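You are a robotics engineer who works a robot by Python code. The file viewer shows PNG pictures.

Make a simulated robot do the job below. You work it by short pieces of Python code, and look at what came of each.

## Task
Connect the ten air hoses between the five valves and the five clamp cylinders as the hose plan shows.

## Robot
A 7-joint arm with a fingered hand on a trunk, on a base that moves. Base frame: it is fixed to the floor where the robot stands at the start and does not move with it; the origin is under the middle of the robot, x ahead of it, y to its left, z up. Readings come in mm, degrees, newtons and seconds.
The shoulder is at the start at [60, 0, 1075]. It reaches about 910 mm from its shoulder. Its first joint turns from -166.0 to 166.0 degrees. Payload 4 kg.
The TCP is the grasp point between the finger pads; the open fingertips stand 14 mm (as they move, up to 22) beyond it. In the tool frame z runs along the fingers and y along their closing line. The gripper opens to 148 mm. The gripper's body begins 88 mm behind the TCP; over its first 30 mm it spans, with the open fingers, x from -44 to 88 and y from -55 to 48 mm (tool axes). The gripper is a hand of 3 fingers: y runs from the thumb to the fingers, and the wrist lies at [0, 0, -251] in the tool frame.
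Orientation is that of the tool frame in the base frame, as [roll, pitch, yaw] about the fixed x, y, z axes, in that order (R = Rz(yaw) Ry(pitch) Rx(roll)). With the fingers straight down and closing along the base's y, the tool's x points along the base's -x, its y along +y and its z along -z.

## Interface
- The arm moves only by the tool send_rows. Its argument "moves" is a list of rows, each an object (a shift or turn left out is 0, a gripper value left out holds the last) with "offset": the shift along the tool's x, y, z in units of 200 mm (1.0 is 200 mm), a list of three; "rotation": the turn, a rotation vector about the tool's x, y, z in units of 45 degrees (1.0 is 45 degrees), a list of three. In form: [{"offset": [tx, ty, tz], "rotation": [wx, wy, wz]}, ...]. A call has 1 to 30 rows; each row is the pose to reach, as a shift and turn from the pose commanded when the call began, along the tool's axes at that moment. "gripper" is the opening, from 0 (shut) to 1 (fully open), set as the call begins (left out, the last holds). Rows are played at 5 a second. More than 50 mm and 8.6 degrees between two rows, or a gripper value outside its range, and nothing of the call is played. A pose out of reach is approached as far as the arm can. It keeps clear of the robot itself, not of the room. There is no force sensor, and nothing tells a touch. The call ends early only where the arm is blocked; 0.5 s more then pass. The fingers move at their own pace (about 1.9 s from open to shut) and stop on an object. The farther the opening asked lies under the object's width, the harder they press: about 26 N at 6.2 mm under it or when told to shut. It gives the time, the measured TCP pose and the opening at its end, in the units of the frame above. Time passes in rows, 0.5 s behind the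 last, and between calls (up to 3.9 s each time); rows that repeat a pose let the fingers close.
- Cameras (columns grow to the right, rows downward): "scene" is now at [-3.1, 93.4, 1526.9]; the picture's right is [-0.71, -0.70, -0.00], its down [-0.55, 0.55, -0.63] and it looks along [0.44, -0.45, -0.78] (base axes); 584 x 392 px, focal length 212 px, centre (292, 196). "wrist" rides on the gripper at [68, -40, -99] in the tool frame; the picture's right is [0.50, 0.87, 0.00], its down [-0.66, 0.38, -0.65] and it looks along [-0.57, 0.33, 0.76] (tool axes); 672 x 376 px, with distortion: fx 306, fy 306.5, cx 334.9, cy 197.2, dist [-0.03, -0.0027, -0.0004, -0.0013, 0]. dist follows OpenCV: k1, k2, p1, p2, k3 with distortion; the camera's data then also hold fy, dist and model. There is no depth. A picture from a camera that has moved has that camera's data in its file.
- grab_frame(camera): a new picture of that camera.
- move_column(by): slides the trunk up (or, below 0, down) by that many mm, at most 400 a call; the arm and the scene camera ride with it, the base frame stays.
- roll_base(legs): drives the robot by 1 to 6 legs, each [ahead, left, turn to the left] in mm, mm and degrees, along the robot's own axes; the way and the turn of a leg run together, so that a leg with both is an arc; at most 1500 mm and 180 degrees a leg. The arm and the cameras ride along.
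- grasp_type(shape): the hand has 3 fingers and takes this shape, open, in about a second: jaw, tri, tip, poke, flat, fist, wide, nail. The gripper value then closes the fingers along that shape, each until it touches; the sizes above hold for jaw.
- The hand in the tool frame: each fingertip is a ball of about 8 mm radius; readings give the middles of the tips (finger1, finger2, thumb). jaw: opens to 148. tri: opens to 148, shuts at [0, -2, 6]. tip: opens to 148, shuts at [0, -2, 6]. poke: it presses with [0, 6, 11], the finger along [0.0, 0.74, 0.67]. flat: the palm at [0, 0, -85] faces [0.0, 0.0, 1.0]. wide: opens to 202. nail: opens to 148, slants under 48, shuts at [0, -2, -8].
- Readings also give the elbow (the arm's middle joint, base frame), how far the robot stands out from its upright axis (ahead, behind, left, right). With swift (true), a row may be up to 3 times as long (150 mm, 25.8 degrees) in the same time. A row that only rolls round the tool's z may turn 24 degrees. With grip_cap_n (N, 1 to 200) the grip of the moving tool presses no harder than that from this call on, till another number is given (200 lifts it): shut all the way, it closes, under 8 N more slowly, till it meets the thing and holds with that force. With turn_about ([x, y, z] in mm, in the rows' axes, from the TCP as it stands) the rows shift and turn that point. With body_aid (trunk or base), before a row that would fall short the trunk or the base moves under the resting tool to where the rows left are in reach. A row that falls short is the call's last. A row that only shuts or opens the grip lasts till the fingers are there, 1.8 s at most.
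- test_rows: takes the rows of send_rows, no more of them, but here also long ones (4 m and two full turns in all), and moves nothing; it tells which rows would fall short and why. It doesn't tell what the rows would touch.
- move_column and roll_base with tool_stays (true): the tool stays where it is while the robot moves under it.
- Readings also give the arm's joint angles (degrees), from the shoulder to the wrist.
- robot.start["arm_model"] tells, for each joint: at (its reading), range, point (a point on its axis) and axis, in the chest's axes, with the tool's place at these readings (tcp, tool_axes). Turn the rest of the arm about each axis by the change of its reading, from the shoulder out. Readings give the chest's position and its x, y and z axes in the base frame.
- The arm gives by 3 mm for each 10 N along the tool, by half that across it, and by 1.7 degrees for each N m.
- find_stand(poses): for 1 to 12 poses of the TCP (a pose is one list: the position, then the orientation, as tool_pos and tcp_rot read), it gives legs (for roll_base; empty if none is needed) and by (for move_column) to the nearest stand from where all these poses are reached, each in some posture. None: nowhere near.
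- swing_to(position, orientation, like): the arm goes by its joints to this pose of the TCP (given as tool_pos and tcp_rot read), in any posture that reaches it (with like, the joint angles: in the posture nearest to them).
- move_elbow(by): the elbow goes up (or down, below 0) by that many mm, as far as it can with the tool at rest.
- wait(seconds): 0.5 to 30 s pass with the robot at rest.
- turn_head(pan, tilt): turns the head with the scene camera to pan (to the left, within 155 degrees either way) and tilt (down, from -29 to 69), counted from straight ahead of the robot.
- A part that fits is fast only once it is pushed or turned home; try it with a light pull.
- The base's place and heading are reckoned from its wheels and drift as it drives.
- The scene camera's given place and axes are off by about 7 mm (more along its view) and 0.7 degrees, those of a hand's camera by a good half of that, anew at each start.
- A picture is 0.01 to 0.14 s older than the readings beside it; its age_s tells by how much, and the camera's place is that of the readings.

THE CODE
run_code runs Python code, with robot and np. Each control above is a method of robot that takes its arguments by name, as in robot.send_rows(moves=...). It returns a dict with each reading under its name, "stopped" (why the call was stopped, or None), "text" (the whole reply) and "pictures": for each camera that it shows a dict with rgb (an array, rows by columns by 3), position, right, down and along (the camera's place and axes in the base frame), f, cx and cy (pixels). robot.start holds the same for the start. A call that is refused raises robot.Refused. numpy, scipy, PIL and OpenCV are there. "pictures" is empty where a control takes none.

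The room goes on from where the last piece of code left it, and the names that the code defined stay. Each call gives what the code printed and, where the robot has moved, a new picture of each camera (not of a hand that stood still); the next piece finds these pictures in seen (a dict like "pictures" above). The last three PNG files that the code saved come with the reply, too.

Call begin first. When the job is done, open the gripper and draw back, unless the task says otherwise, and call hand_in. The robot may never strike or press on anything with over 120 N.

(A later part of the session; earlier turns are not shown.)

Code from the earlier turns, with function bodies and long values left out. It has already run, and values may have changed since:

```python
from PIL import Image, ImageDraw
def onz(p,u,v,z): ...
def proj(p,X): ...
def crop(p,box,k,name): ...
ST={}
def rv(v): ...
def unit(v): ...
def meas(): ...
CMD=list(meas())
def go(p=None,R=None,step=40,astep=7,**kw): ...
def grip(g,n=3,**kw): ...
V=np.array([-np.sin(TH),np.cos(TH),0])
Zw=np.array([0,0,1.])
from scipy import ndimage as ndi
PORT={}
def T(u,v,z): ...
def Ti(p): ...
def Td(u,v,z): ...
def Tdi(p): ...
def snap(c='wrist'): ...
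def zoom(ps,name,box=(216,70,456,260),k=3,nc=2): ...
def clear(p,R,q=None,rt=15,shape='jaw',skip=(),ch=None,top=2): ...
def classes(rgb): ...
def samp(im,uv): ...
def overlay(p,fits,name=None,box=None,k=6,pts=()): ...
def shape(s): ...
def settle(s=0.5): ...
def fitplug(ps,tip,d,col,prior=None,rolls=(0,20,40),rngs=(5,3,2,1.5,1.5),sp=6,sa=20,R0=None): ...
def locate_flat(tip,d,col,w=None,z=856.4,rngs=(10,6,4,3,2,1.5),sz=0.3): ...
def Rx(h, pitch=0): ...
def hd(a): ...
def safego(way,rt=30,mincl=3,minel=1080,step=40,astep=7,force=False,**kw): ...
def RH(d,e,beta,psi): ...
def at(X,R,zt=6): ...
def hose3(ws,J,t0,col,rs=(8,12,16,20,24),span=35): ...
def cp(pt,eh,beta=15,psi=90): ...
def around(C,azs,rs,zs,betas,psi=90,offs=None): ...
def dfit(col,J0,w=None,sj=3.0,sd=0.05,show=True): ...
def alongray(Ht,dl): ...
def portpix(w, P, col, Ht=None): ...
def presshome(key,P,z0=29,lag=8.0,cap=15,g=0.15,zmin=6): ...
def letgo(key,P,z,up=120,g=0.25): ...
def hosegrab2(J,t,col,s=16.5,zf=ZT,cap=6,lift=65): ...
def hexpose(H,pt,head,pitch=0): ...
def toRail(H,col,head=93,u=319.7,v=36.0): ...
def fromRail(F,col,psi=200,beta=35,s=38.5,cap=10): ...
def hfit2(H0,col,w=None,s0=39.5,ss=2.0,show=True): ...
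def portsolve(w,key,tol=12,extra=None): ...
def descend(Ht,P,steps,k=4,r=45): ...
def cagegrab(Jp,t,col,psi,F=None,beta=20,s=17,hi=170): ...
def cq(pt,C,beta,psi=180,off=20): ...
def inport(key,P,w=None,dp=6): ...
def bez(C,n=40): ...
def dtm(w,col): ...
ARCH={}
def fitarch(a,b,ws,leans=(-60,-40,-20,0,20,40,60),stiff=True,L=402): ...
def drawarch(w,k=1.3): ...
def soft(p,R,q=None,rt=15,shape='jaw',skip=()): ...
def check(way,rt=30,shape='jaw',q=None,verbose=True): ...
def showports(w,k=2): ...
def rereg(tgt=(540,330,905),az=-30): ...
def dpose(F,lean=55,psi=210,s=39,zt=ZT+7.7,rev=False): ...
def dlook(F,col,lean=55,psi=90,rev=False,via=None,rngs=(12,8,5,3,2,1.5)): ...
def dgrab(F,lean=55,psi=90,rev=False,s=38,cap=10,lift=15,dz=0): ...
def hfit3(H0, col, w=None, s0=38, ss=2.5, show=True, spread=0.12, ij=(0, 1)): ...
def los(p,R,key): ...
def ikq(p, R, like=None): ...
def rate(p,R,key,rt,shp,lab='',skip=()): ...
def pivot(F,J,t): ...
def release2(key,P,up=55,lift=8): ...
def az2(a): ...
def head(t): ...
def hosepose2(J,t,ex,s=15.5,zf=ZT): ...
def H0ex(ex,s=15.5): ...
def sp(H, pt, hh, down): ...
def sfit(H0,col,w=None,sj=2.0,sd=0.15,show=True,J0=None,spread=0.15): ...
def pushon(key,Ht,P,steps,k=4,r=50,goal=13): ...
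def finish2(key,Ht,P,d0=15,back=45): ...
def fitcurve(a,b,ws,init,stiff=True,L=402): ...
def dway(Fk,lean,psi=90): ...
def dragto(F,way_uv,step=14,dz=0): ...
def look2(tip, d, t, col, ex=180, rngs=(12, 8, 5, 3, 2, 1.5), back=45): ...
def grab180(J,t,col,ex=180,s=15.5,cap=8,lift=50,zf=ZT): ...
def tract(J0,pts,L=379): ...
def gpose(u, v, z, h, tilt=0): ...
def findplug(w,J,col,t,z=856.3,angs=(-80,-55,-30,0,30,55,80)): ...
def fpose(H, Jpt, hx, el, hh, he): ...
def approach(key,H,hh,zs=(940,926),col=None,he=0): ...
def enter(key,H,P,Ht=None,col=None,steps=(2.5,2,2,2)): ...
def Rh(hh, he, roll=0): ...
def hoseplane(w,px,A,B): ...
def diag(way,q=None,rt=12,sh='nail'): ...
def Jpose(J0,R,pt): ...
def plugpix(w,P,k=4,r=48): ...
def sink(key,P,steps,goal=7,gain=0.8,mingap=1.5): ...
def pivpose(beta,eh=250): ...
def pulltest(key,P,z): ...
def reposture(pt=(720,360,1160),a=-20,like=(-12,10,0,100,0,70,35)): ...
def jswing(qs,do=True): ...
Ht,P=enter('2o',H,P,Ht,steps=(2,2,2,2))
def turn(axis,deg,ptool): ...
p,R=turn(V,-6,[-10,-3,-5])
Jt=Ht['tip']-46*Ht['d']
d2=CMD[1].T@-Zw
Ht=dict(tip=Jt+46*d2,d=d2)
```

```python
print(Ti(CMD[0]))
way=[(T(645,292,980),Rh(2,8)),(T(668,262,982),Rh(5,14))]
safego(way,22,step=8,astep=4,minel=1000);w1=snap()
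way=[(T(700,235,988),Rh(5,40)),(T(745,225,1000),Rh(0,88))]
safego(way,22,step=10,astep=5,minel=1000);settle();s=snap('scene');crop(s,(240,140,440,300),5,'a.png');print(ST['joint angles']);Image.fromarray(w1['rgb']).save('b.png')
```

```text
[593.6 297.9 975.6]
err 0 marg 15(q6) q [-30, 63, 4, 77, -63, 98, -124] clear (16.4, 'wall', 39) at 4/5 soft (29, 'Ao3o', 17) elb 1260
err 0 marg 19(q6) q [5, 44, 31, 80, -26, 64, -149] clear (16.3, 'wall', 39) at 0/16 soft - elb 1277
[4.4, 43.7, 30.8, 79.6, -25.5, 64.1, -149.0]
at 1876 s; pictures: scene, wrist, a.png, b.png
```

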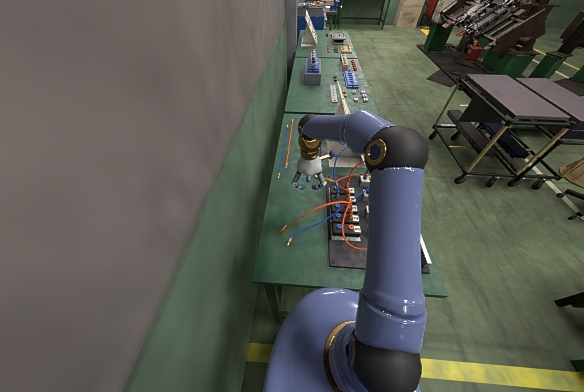

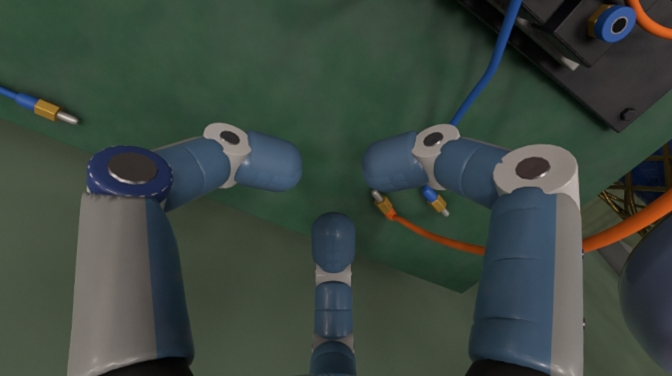

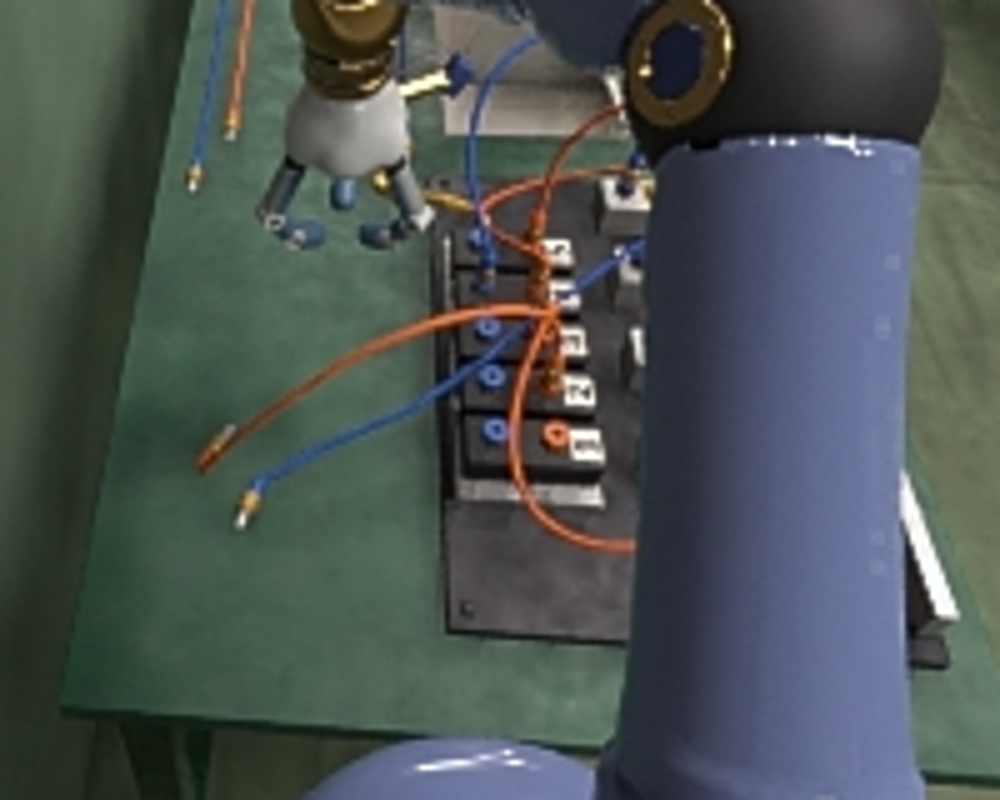

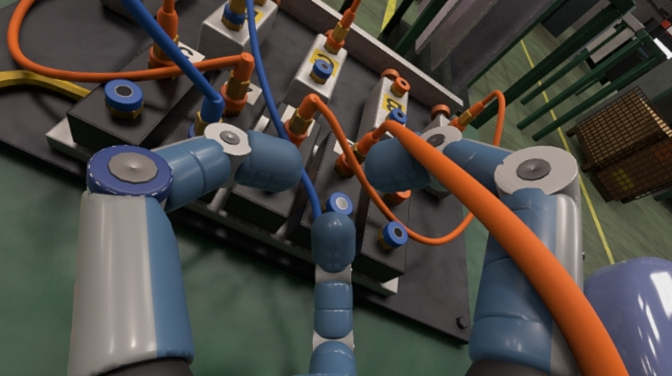

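```python
w0=snap();pv0=onz(w0,393,217,856);tp0=onz(w0,372,190,856);print(Ti(pv0),Ti(tp0))
safego([(T(790,225,1000),Rx(hd(120))),(T(810,235,990),Rx(hd(60))),(T(825,255,970),Rx(hd(-10))),(T(830,275,960),Rx(hd(-75)))],22,step=25,astep=8)
shape('jaw');grip(0.45,n=3);c_=Ti((pv0+tp0)/2)
safego([(T(c_[0]+4,c_[1]-55,950),Rx(hd(-115)))],42,step=20);settle();w1=snap()
F=locate_flat(tp0,unit(tp0-pv0),'o',w=w1,z=856.3,rngs=(12,8,5,3,2,1.5),sz=0.5);Jp=F['tip']-43.5*F['d'];print(Ti(Jp))
def steep(Jp,A,sl=68):
    h=unit((Jp-A)*[1,1,0]);return unit(h*np.cos(np.radians(sl))-Zw*np.sin(np.radians(sl)))
t=steep(Jp,PORT['2o']);Image.fromarray(overlay(w1,[F],box=(200,40,470,300),k=3,pts=[Jp-r*t for r in (17,34,51)])).save('a.png')
```

```text
[843.6 361.2 855.1] [823.6 319.2 855.1]
err 0 marg 27(q7) q [-41, 42, -25, 88, 20, 54, 85] clear (37.3, 'wall', 40) at 44/54 soft - elb 1368
err 0 marg 51(q7) q [-47, 44, -32, 90, 27, 54, 121] clear (63.8, 'wall', 40) at 0/8 soft - elb 1366
plug [824.  318.9 856.1] [-45.5 -88.9   5.4] score 53.4 68
[843.8 357.6 853.8]
at 1889 s; pictures: scene, wrist, a.png
```

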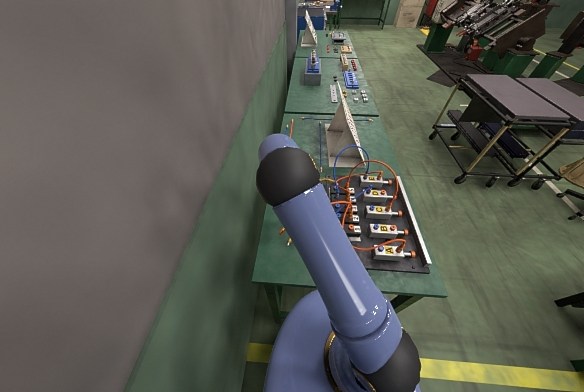

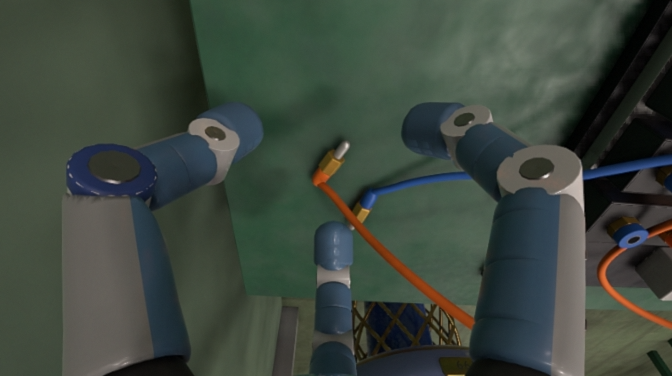

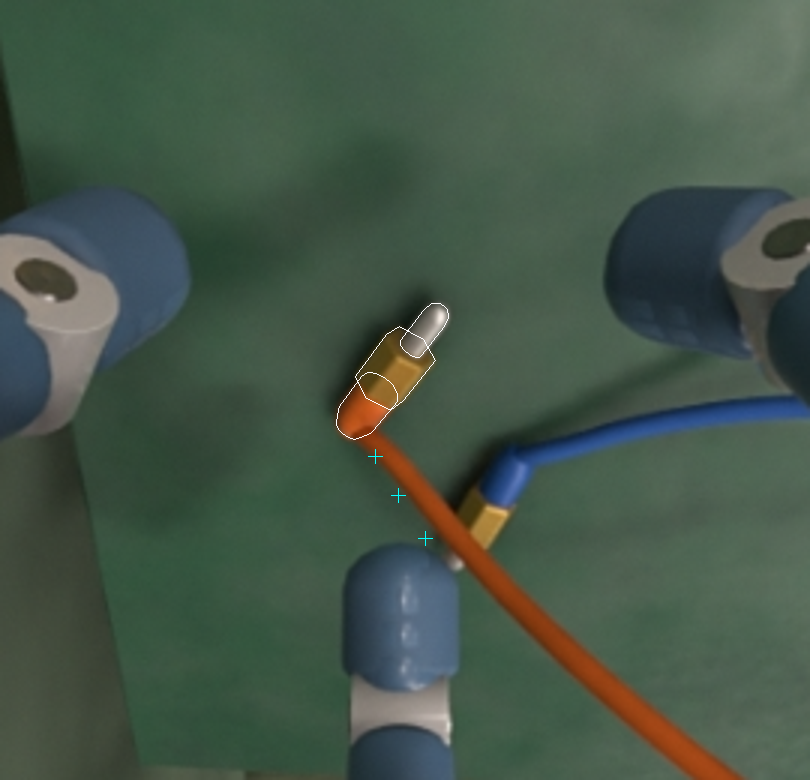

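```python
def slopefit(w,Jp,A,col,rs=(20,30,40,50,60)):
    m=ndi.gaussian_filter(classes(w['rgb'])[col].astype(np.float32),1.2);S=np.arange(30,86,1.0)
    sc=np.array([samp(m,proj(w,np.array([Jp-r*steep(Jp,A,s_-r*0.03) for r in rs]))[None])[0].mean() for s_ in S]);k=sc>sc.max()-0.05;print('slope',S[k].mean(),'score %.2f'%sc.max());return steep(Jp,A,S[k].mean())
Jp[2]=max(Jp[2],T(0,0,854.5)[2]);t=slopefit(w1,Jp,PORT['2o'],'o');G=Jp-17*t;R=RH(t,-Zw,26,90);exd=unit(t*[1,1,0]);print(Tdi(R[:,2]))
safego([(CMD[0]+[0,0,50],CMD[1]),at(G+[0,0,140]+25*exd,R)],42,step=25);grip(0.22,n=3)
safego([at(G+[0,0,45]+20*exd,R)],26,step=15);settle();wc=snap()
F1=fitplug([wc],F['tip'],F['d'],'o',prior=lambda t_,d_:[(t_[2]-F['tip'][2])/1.5,(d_[2]-F['d'][2])/0.03],rngs=(6,4,3,2,1.5),sp=5);print('refit',Tdi(F1['tip']-F['tip']),F1['score'])
Image.fromarray(overlay(wc,[F1],box=(220,40,470,300),k=3,pts=[G,Jp-34*t])).save('a.png')
```

```text
slope 62.0 score 0.98
[ 0.  0. -1.]
err 0 marg 45(q4) q [-51, 28, -26, 102, 17, 54, 94] clear (34.9, 'wall', 40) at 9/10 soft - elb 1376
err 0 marg 41(q4) q [-48, 37, -23, 106, 25, 41, 87] clear (36.1, 'wall', 40) at 0/4 soft - elb 1394
refit [-0.6  0.4  1.2] 56.4
at 1895 s; pictures: scene, wrist, a.png
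```

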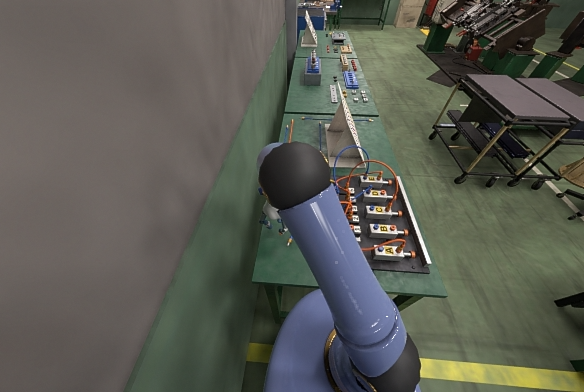

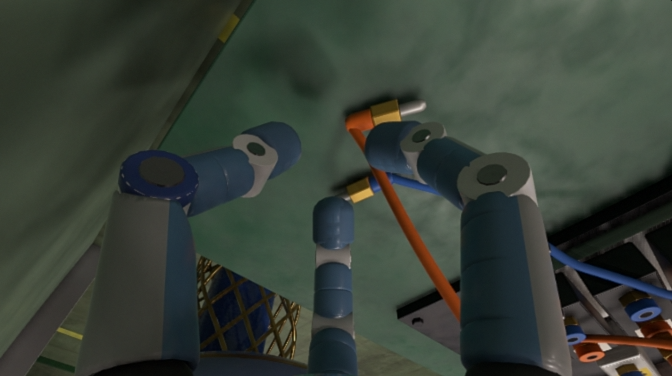

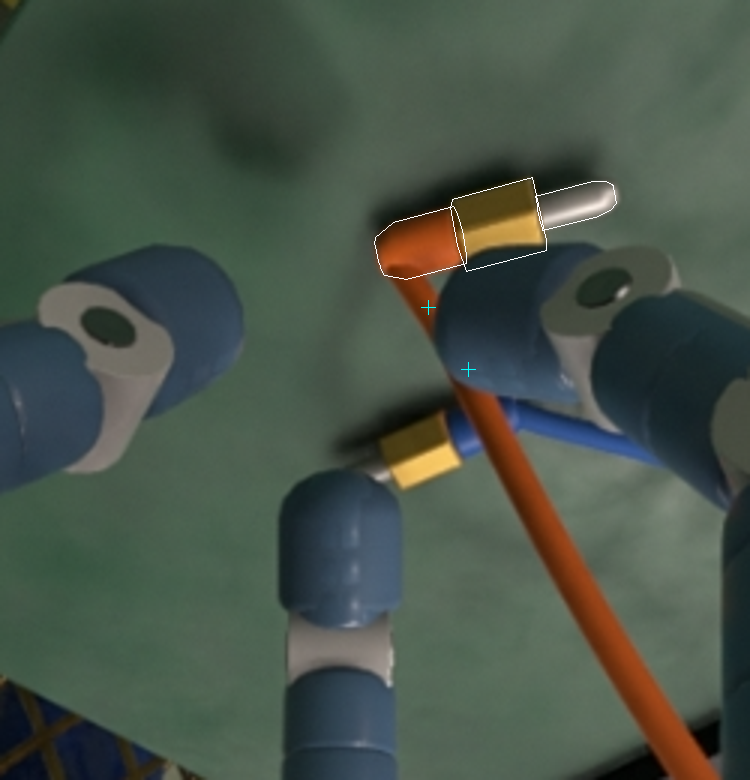

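```python
def cageclose(G,R,exd,col):
    safego([at(G+[0,0,16]+7*exd,R),at(G,R)],26,step=6);settle();w5=snap()
    print(grip(0,n=6,grip_cap_n=12));w6=snap()
    go(CMD[0]+[0,0,25]-3*exd,step=5);w7=snap()
    go(CMD[0]+[0,0,45]-15*exd,step=6);settle(1.5);w8=snap();print(ST['finger_gap'],ST['fingertips'])
    zoom([w5,w6,w7,w8],'a.png',(240,40,440,280),2.2,4);H=dfit(col,np.array([0,0,23.]),w8);Image.fromarray(H['img']).save('b.png');return H
H=cageclose(Jp-19*t,R,exd,'o')
ARCH['Dbtail']=np.array([[482,155,945],[515,182,945],[548,208,938],[580,228,925],[615,262,912],[650,290,903],[700,325,885],[790,378,858]],float)
C2=(577,295)
way=[cq((790,410,990),C2,6,90,0),cq((700,445,1005),C2,-4,90,0),cq((590,450,1015),C2,-6,90,0),cq((480,425,1045),C2,0,90,0),cq((400,350,1060),C2,5,90,0),cq((372,255,1060),C2,5,90,0),cq((385,180,1045),C2,5,90,0),cq((418,155,1005),C2,5,90,0),cq((420,155,945),C2,8,90,0)]
q=diag(way,rt=10,sh='jaw')
```

```text
err 0 marg 40(q4) q [-44, 42, -20, 107, 27, 35, 83] clear (12.8, 'table', 0) at 2/3 soft - elb 1375
(0.0, [[10.3, 3.4, 5.7], [-7.0, 4.4, 7.0], [0.3, -11.3, 6.8]])
0.0 [[10.0, 3.9, 6.0], [-6.8, 5.9, 8.5], [0.1, -11.0, 8.1]]
dangle tip [-2.4 -2.3 69.3] J [-2.  -3.3 23.3] off [0.6 0.7] score 3.8 4 sd [1.6 0.9 2.6]
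[791. 410. 996.] wr [ 814.  423. 1246.] [-57, 20, -30, 120, 5, 43, 86] err 0 (76.2, 'wall', 40) [(123, 'Dbtail', 0), (186, 'Ao3o', 12)]
[ 700.  445. 1011.] wr [ 689.  431. 1261.] [-39, 9, -28, 130, 10, 46, 43] err 0 (122.7, 'valves', 12) [(134, 'Ao3o', 12), (152, 'Dbtail', 0)]
[ 590.  449. 1021.] wr [ 588.  423. 1271.] [-25, 8, -32, 129, 5, 51, -6] err 0 (122.3, 'valves', 0) [(93, 'Ao3o', 12), (185, 'Dbtail', 2)]
[ 480.  425. 1051.] wr [ 480.  425. 1302.] [-9, 9, -35, 122, 6, 51, -66] err 0 (99.3, 'Ao', 24) [(70, 'Ao3o', 24), (142, 'Co5o', 19)]
[ 400.  350. 1066.] wr [ 379.  357. 1316.] [9, 25, -28, 97, 18, 64, -117] err 0 (119.7, 'Ao', 0) [(80, 'Co5o', 19), (108, 'Ao3o', 0)]
[ 371.  255. 1066.] wr [ 350.  251. 1316.] [17, 42, -20, 67, 18, 77, -138] err 0 (109.3, 'Co', 12) [(41, 'Co5o', 15), (169, 'Dbtail', 12)]
[ 385.  180. 1051.] wr [ 366.  168. 1301.] [19, 60, -15, 34, 16, 91, -148] err 0 (104.6, 'Co', 0) [(45, 'Co5o', 5), (124, 'Dbtail', 12)]
[ 418.  155. 1011.] wr [ 401.  140. 1261.] [16, 67, -14, 28, 15, 90, -154] err 0 (65.4, 'Db', 12) [(29, 'Co5o', 7), (70, 'Dbtail', 12)]
[419. 154. 951.] wr [ 393.  131. 1199.] [17, 74, -13, 23, 16, 90, -154] err 0 (21.0, 'Do', 24) [(31, 'Co5o', 36), (34, 'Dbtail', 15)]
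at 1906 s; pictures: scene, wrist, a.png, b.png
```

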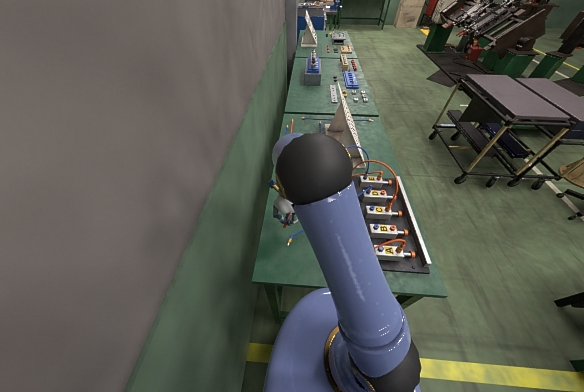

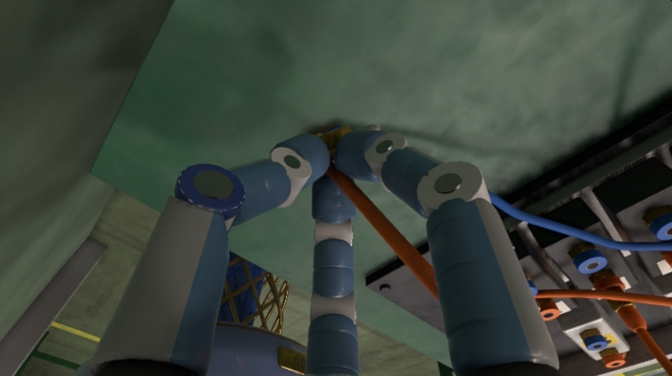

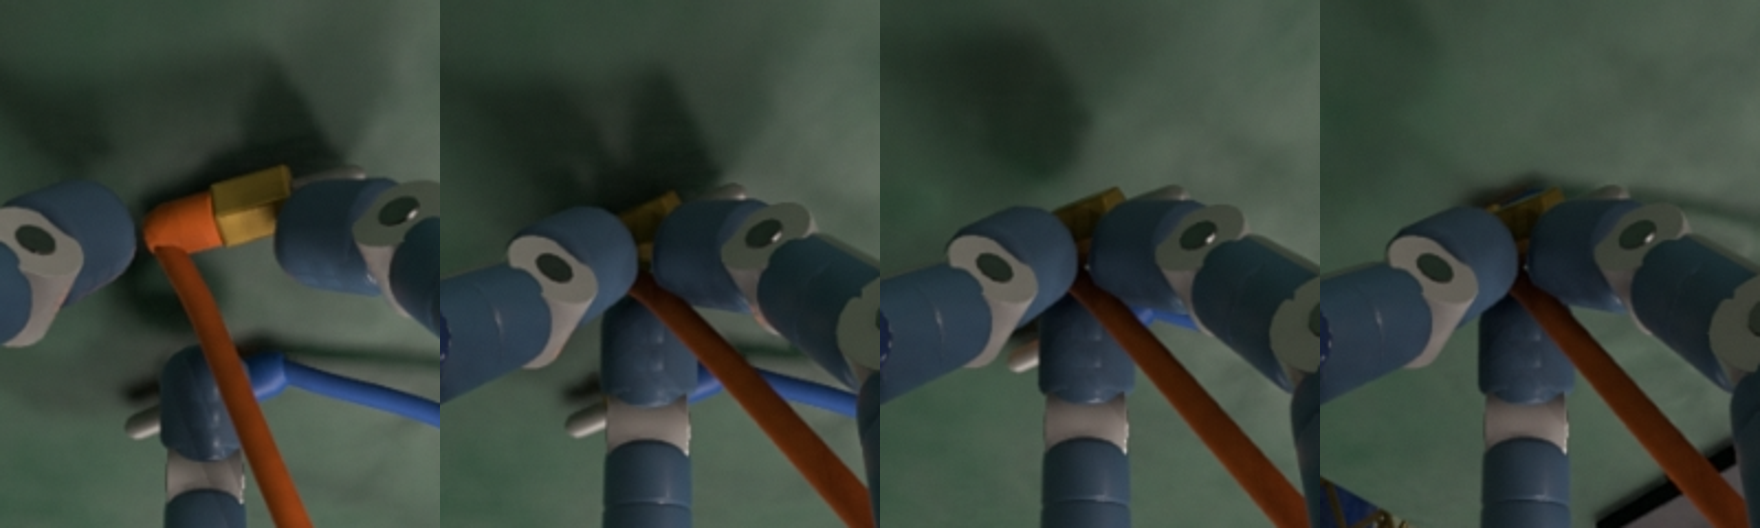

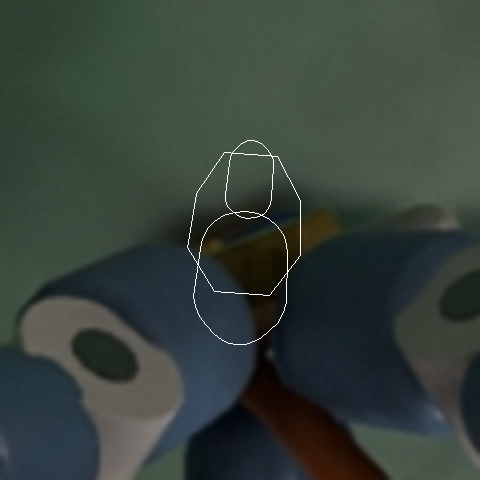

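```python
G=Jp-19*t
safego([at(G+[0,0,25]-3*exd,R),at(G+[0,0,1],R)],12,step=6);grip(0.22,n=4);w5=snap()
safego([at(G+[0,0,16]+7*exd,R),at(G+[0,0,45]+14*exd,R)],26,step=8);settle(1);wc=snap()
F=locate_flat(F['tip'],F['d'],'o',w=wc,z=856.3,rngs=(14,10,6,4,3,2,1.5),sz=0.5);Jp=F['tip']-43.5*F['d'];print(Ti(Jp))
Image.fromarray(overlay(wc,[F],box=(220,40,470,300),k=3,pts=[Jp-17*t,Jp-34*t])).save('a.png');zoom([w5],'b.png',(240,40,440,280),3,1)
```

```text
err 0 marg 39(q4) q [-44, 42, -20, 107, 27, 35, 83] clear (14.1, 'table', 0) at 2/3 soft (29, 'Dbtail', 13) elb 1376
err 0 marg 40(q4) q [-47, 37, -23, 106, 24, 41, 87] clear (28.8, 'table', 0) at 0/3 soft (34, 'Dbtail', 12) elb 1383
plug [823.  334.1 855.1] [-66.1 -75.    1.2] score 73.1 99
[851.8 366.7 854.6]
at 1913 s; pictures: scene, wrist, a.png, b.png
```

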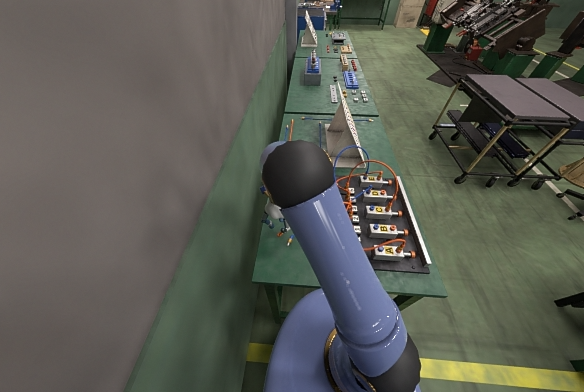

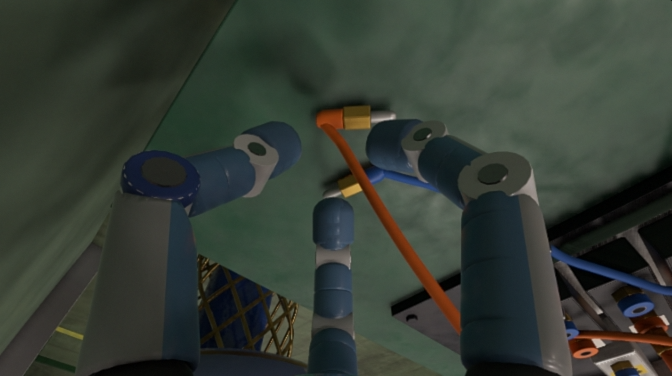

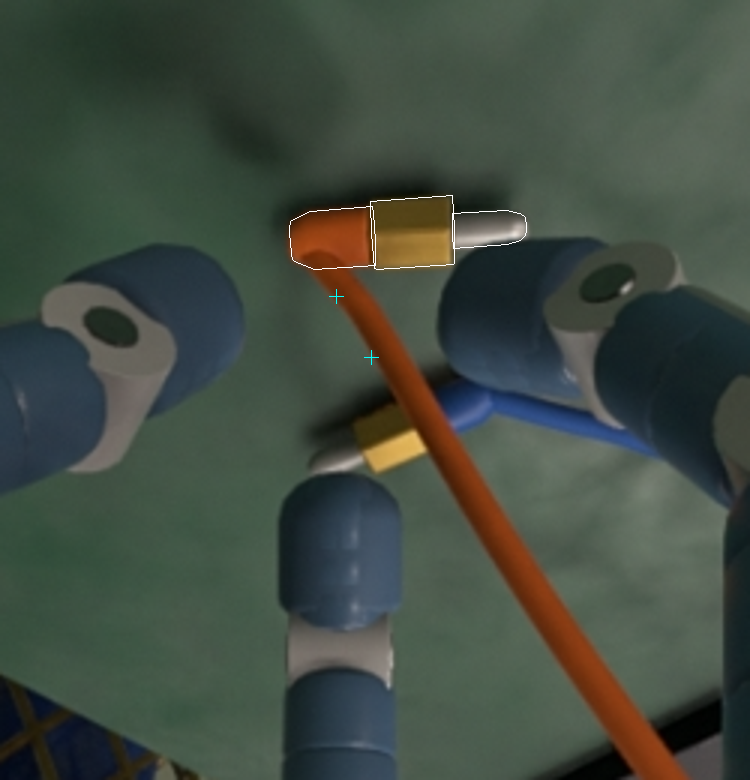

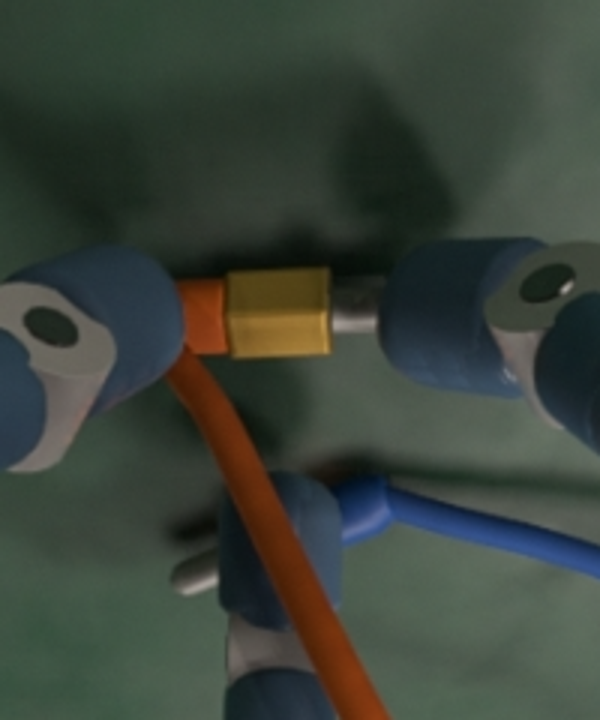

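```python
tn=slopefit(wc,Jp,PORT['2o'],'o',rs=(14,18,22));tf=steep(Jp,PORT['2o'],62)
G=Jp-23*tn;print(Ti(G));R=RH(tf,-Zw,18,90);exd=unit(tf*[1,1,0]);G=G-1.5*exd
safego([at(G+[0,0,40]+18*exd,R),at(G+[0,0,16]+8*exd,R),at(G,R)],26,step=6);settle();w5=snap()
Image.fromarray(overlay(w5,[],box=(240,60,440,280),k=4,pts=[G,Jp])).save('a.png')
```

```text
slope 49.5 score 1.00
[837.3 362.9 872.1]
err 0 marg 37(q4) q [-34, 40, -13, 110, 34, 34, 70] clear (11.9, 'table', 0) at 4/5 soft (19, 'Dbtail', 13) elb 1383
at 1916 s; pictures: scene, wrist, a.png
```

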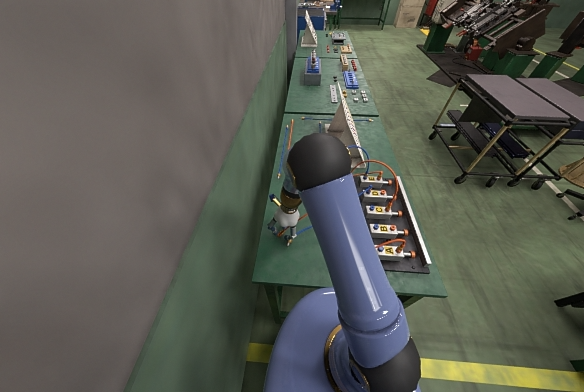

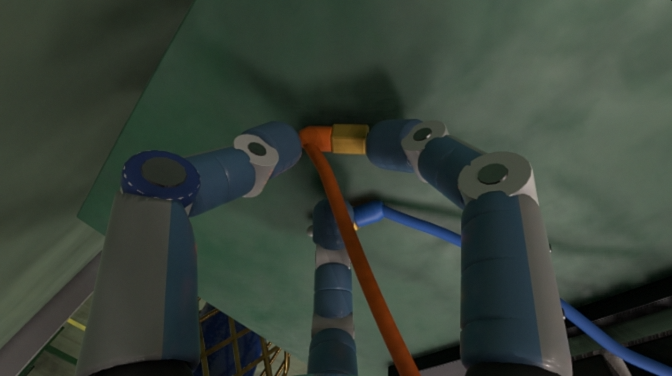

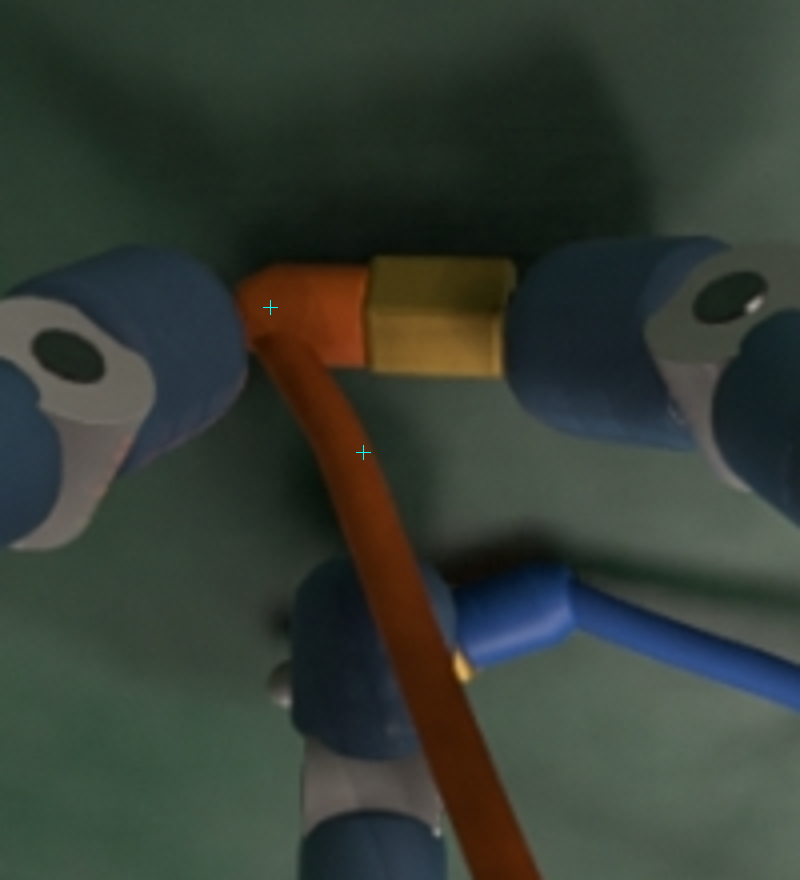

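```python
print(grip(0,n=6,grip_cap_n=10));w6=snap()
go(CMD[0]+[0,0,25]-3*exd,step=5);w7=snap()
go(CMD[0]+[0,0,45]-15*exd,step=6);settle(1.5);w8=snap();print(ST['finger_gap'],ST['fingertips'])
zoom([w5,w6,w7,w8],'a.png',(240,40,440,280),2.2,4);H=dfit('o',np.array([0,-3,25.]),w8);Image.fromarray(H['img']).save('b.png')
```

```text
(0.0, [[10.4, 4.8, 6.9], [-7.9, 5.4, 8.0], [-0.4, -11.5, 7.7]])
0.0 [[10.4, 4.8, 6.9], [-7.9, 5.4, 8.0], [-0.1, -9.9, 8.0]]
dangle tip [-3.2 10.9 65.1] J [-3.9 -0.6 20.6] off [-4.1 -1.9] score 5.9 8 sd [1.1 0.7 2.4]
at 1923 s; pictures: scene, wrist, a.png, b.png
```

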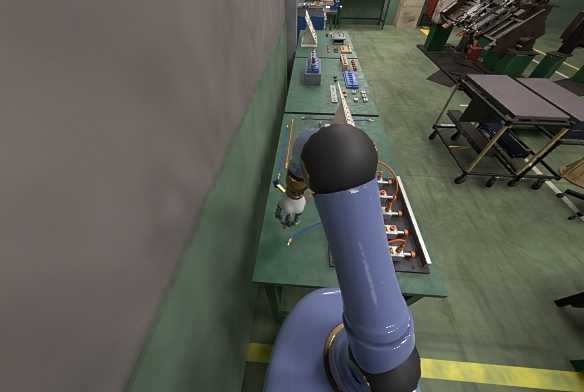

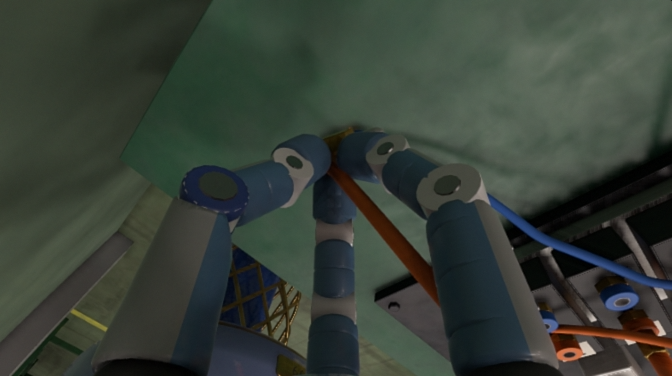

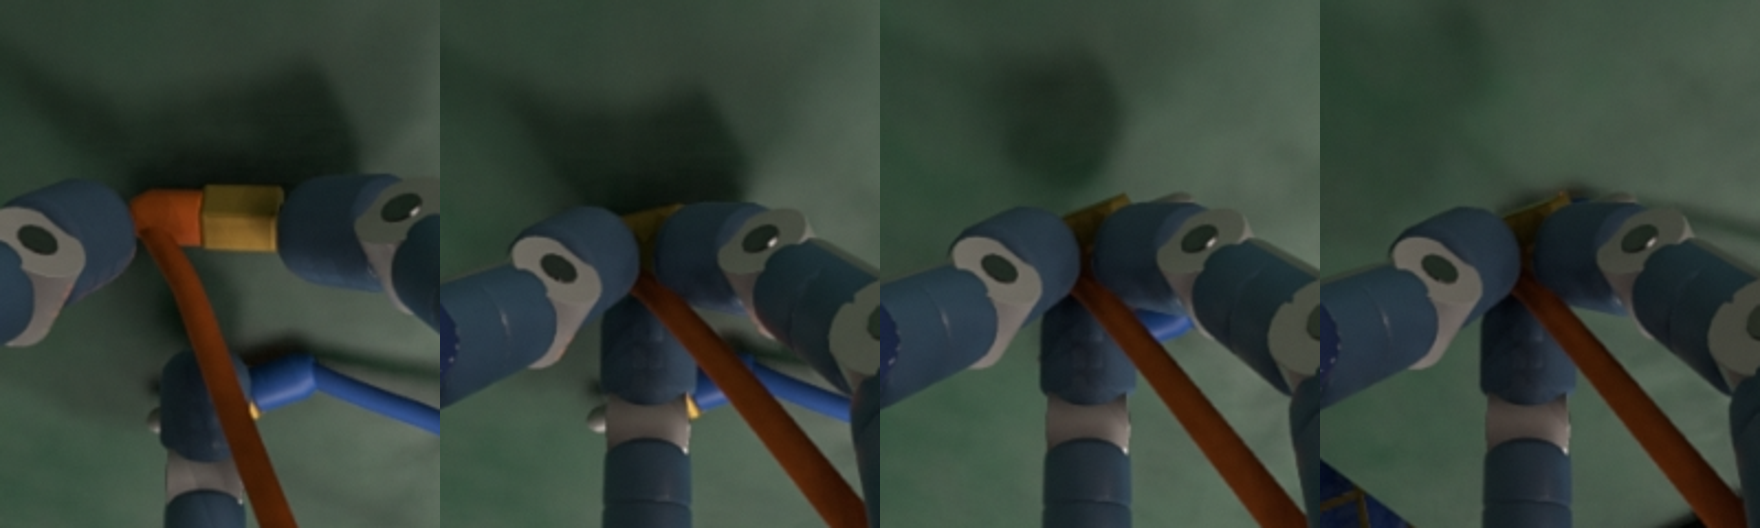

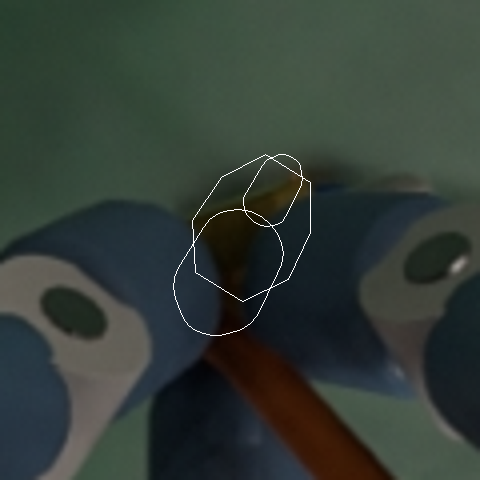

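```python
go(CMD[0]+Td(-10,50,70),step=10);settle(1.5);s=snap('scene');w=snap();c=proj(s,CMD[0][None])[0];print(c)
crop(s,(int(c[0])-30,int(c[1])-30,int(c[0])+30,int(c[1])+30),14,'a.png');crop(w,(270,90,410,220),6,'b.png')
```

```text
[292.1 220.9]
at 1927 s; pictures: scene, wrist, a.png, b.png
```

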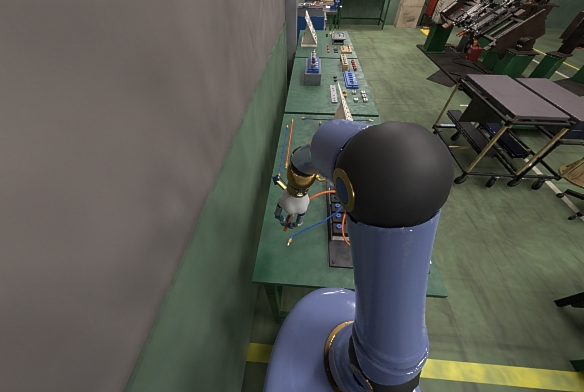

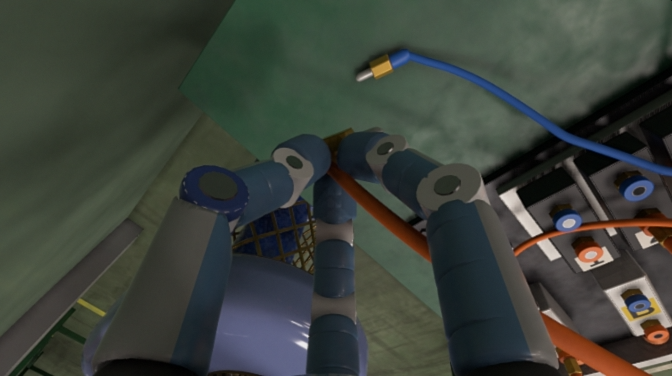

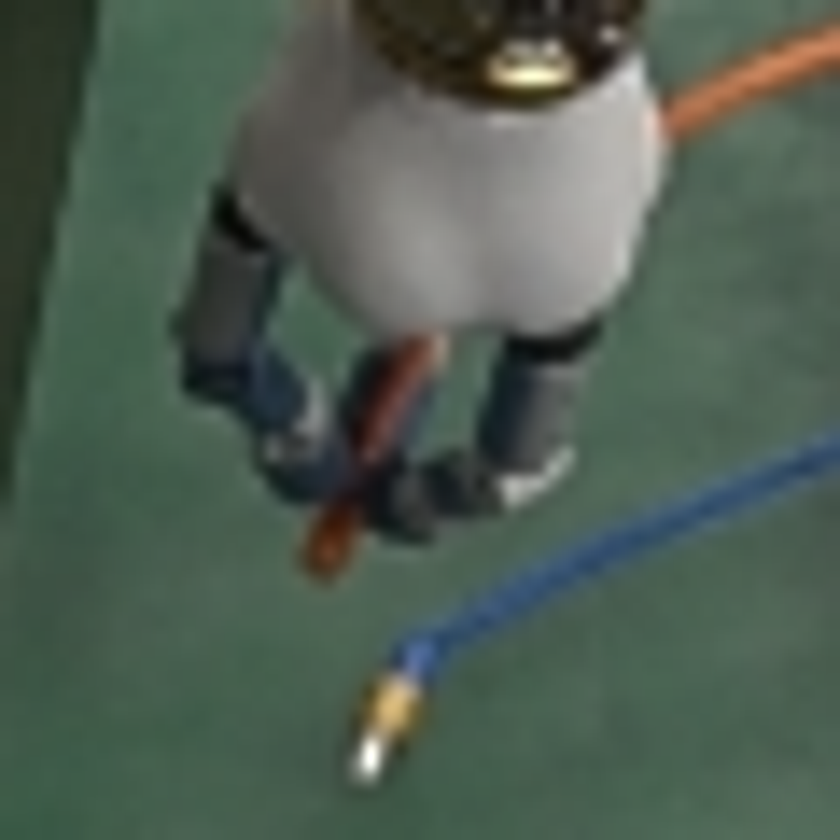

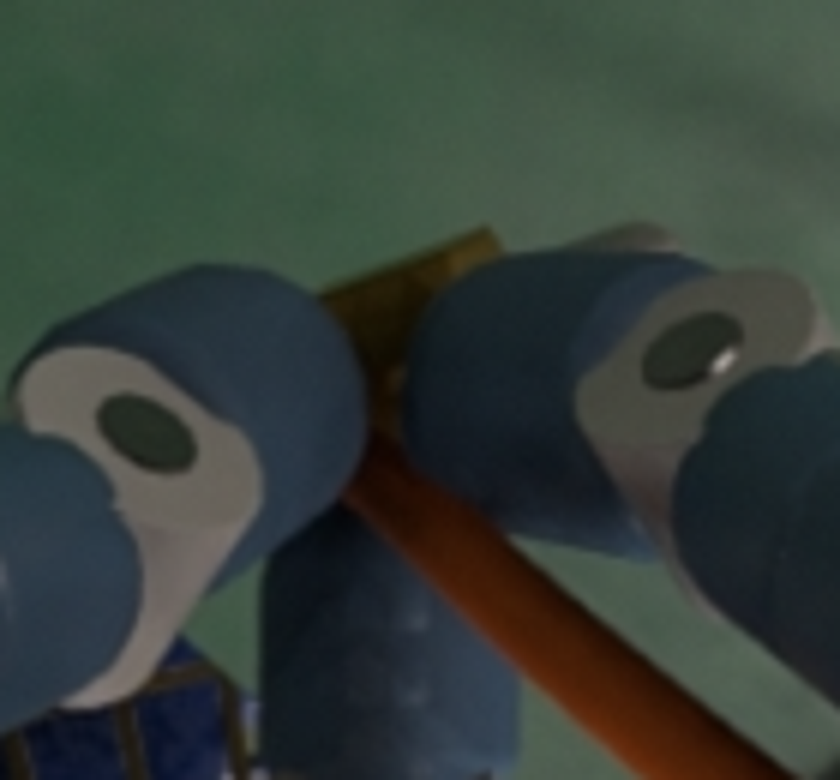

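```python
go(CMD[0]+Td(10,-40,-50),step=10);ws=[snap()]
for g_ in (0.045,0.07):
    print(grip(g_,n=5));ws.append(snap())
s=snap('scene');c=proj(s,CMD[0][None])[0];crop(s,(int(c[0])-30,int(c[1])-30,int(c[0])+30,int(c[1])+30),12,'b.png');zoom(ws,'a.png',(260,60,420,240),3.6,3)
```

```text
(8.7, [[10.2, 5.7, 6.1], [-10.2, 5.7, 5.7], [0.5, -10.7, 4.3]])
(11.5, [[12.0, 5.2, 5.4], [-11.0, 7.0, 6.1], [0.2, -12.6, 5.0]])
at 1932 s; pictures: scene, wrist, b.png, a.png
```

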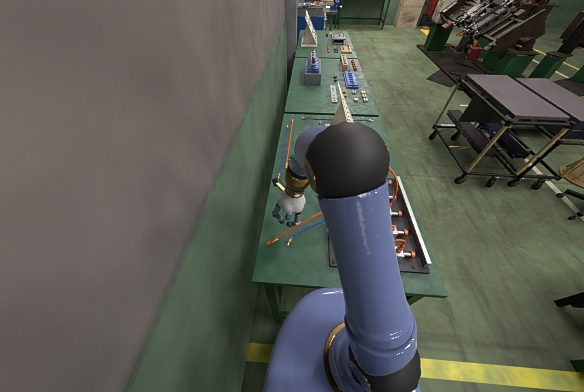

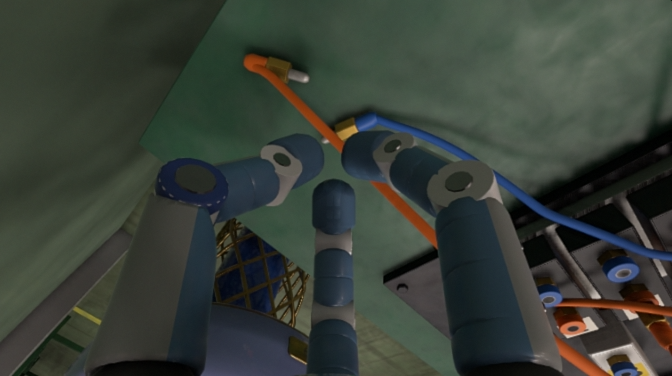

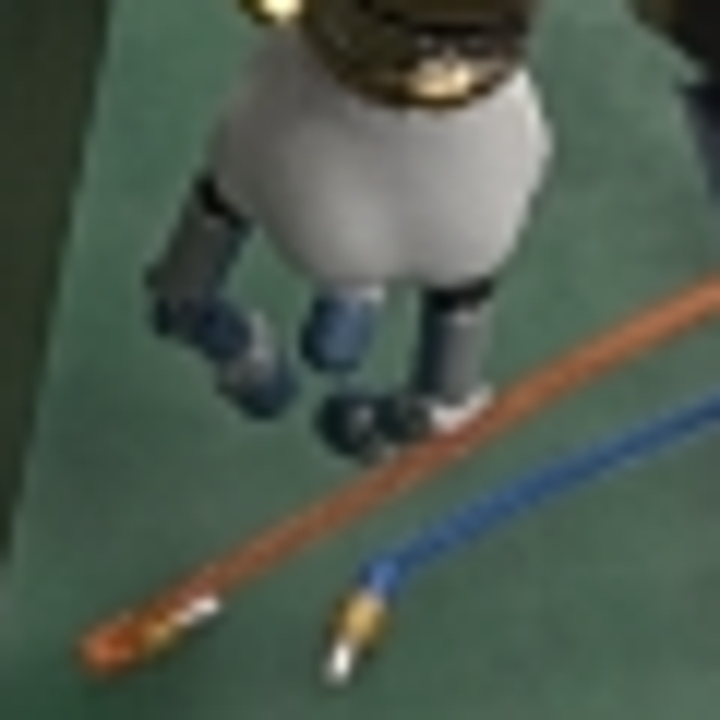

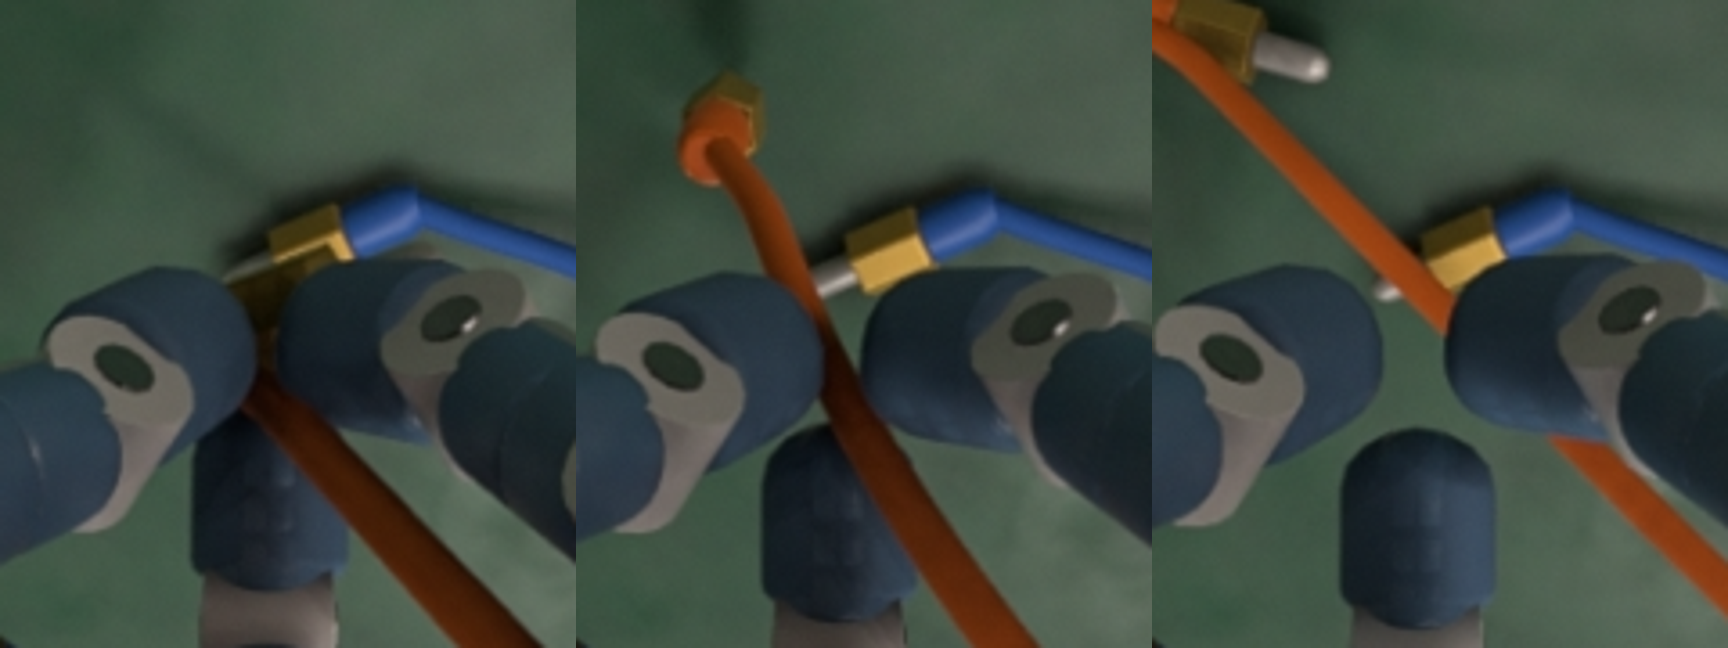

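```python
w0=snap();pv0=onz(w0,250,62,856);tp0=onz(w0,308,79,856);print(Ti(pv0),Ti(tp0));c_=Ti((pv0+tp0)/2)
safego([(T(840,310,1000),Rx(hd(-95)))],20,step=15);grip(0.45,n=3)
safego([(T(c_[0]+4,c_[1]-58,950),Rx(hd(-115)))],42,step=20);settle();w1=snap()
F=locate_flat(tp0,unit(tp0-pv0),'o',w=w1,z=856.3,rngs=(12,8,5,3,2,1.5),sz=0.5);Jp=F['tip']-43.5*F['d'];Jp[2]=max(Jp[2],T(0,0,854.5)[2]);print(Ti(Jp))
tn=slopefit(w1,Jp,PORT['2o'],'o',rs=(16,22,28));tf=slopefit(w1,Jp,PORT['2o'],'o',rs=(40,55,70))
Image.fromarray(overlay(w1,[F],box=(200,40,470,300),k=3,pts=[Jp-r*tn for r in (17,28)]+[Jp-60*tf])).save('a.png')
```

```text
[886.5 405.5 855.1] [849.7 383.1 855.1]
err 0 marg 38(q4) q [-47, 35, -28, 94, 19, 56, 107] clear (72.2, 'wall', 31) at 4/5 soft - elb 1404
err 0 marg 46(q7) q [-55, 40, -32, 98, 27, 50, 126] clear (38.1, 'wall', 31) at 3/4 soft - elb 1384
plug [851.  381.9 855.3] [-85.4 -52.    0.2] score 61.3 69
[888.2 404.5 855.2]
slope 30.5 score 0.95
slope 33.0 score 0.98
at 1937 s; pictures: scene, wrist, a.png
```

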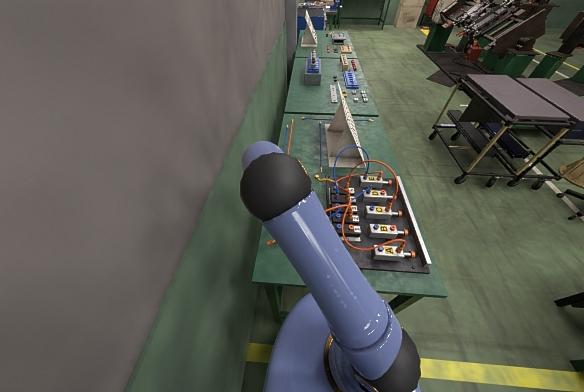

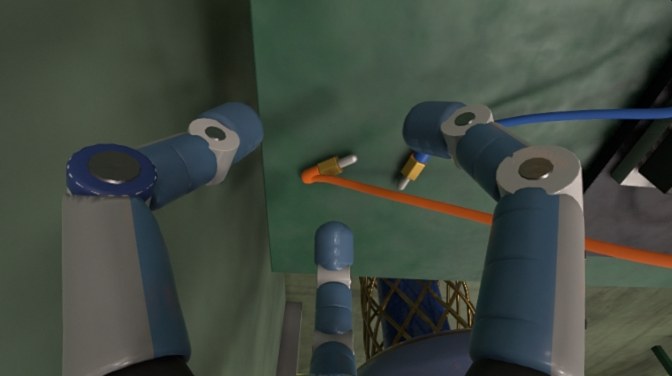

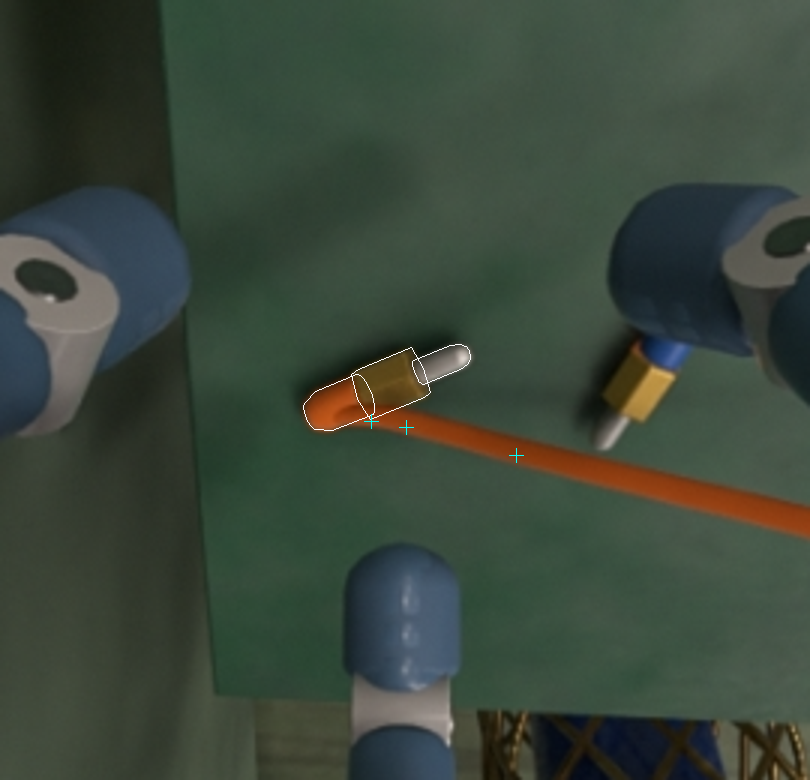

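```python
G=Jp-46*tf;R=RH(tf,-Zw,28,90);exd=unit(tf*[1,1,0]);up=unit(Zw-tf*(Zw@tf));print(Ti(G),Tdi(R[:,2]))
way=[(CMD[0]+[0,0,50],CMD[1]),at(G+110*up-20*tf,R)];diag(way+[at(G+35*up,R),at(G,R)],rt=26,sh='jaw')
safego(way,42,step=20);grip(0.22,n=3)
safego([at(G+35*up,R),at(G+12*up,R),at(G-1*up,R)],26,step=7);settle();w5=snap()
Image.fromarray(overlay(w5,[],box=(220,40,460,300),k=3,pts=[G,Jp])).save('a.png')
```

```text
[851.8 391.7 880.3] [ 0.5  0.2 -0.9]
[ 872.  336. 1000.] wr [ 872.  336. 1251.] [-57, 36, -35, 95, 24, 56, 129] err 0 (40.7, 'wall', 31) [(147, 'Dbtail', 12), (226, 'Eb4b', 7)]
[890. 405. 989.] wr [ 775.  365. 1208.] [-31, 27, -11, 114, 47, 50, 58] err 0 (46.3, 'wall', 31) [(142, 'Dbtail', 12), (240, 'Ao3o', 19)]
[867. 397. 915.] wr [ 752.  357. 1134.] [-26, 36, -8, 115, 54, 44, 45] err 0 (45.3, 'table', 0) [(73, 'Dbtail', 14), (177, 'Ao3o', 36)]
[849. 391. 886.] wr [ 734.  350. 1105.] [-23, 40, -8, 114, 56, 42, 39] err 0 (16.0, 'table', 0) [(41, 'Dbtail', 15), (146, 'Ao3o', 36)]
err 0 marg 33(q4) q [-32, 27, -11, 114, 47, 50, 58] clear (35.5, 'wall', 31) at 5/13 soft - elb 1394
err 0 marg 32(q4) q [-22, 40, -7, 114, 55, 42, 40] clear (15.2, 'table', 0) at 5/6 soft - elb 1380
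at 1945 s; pictures: scene, wrist, a.png
```

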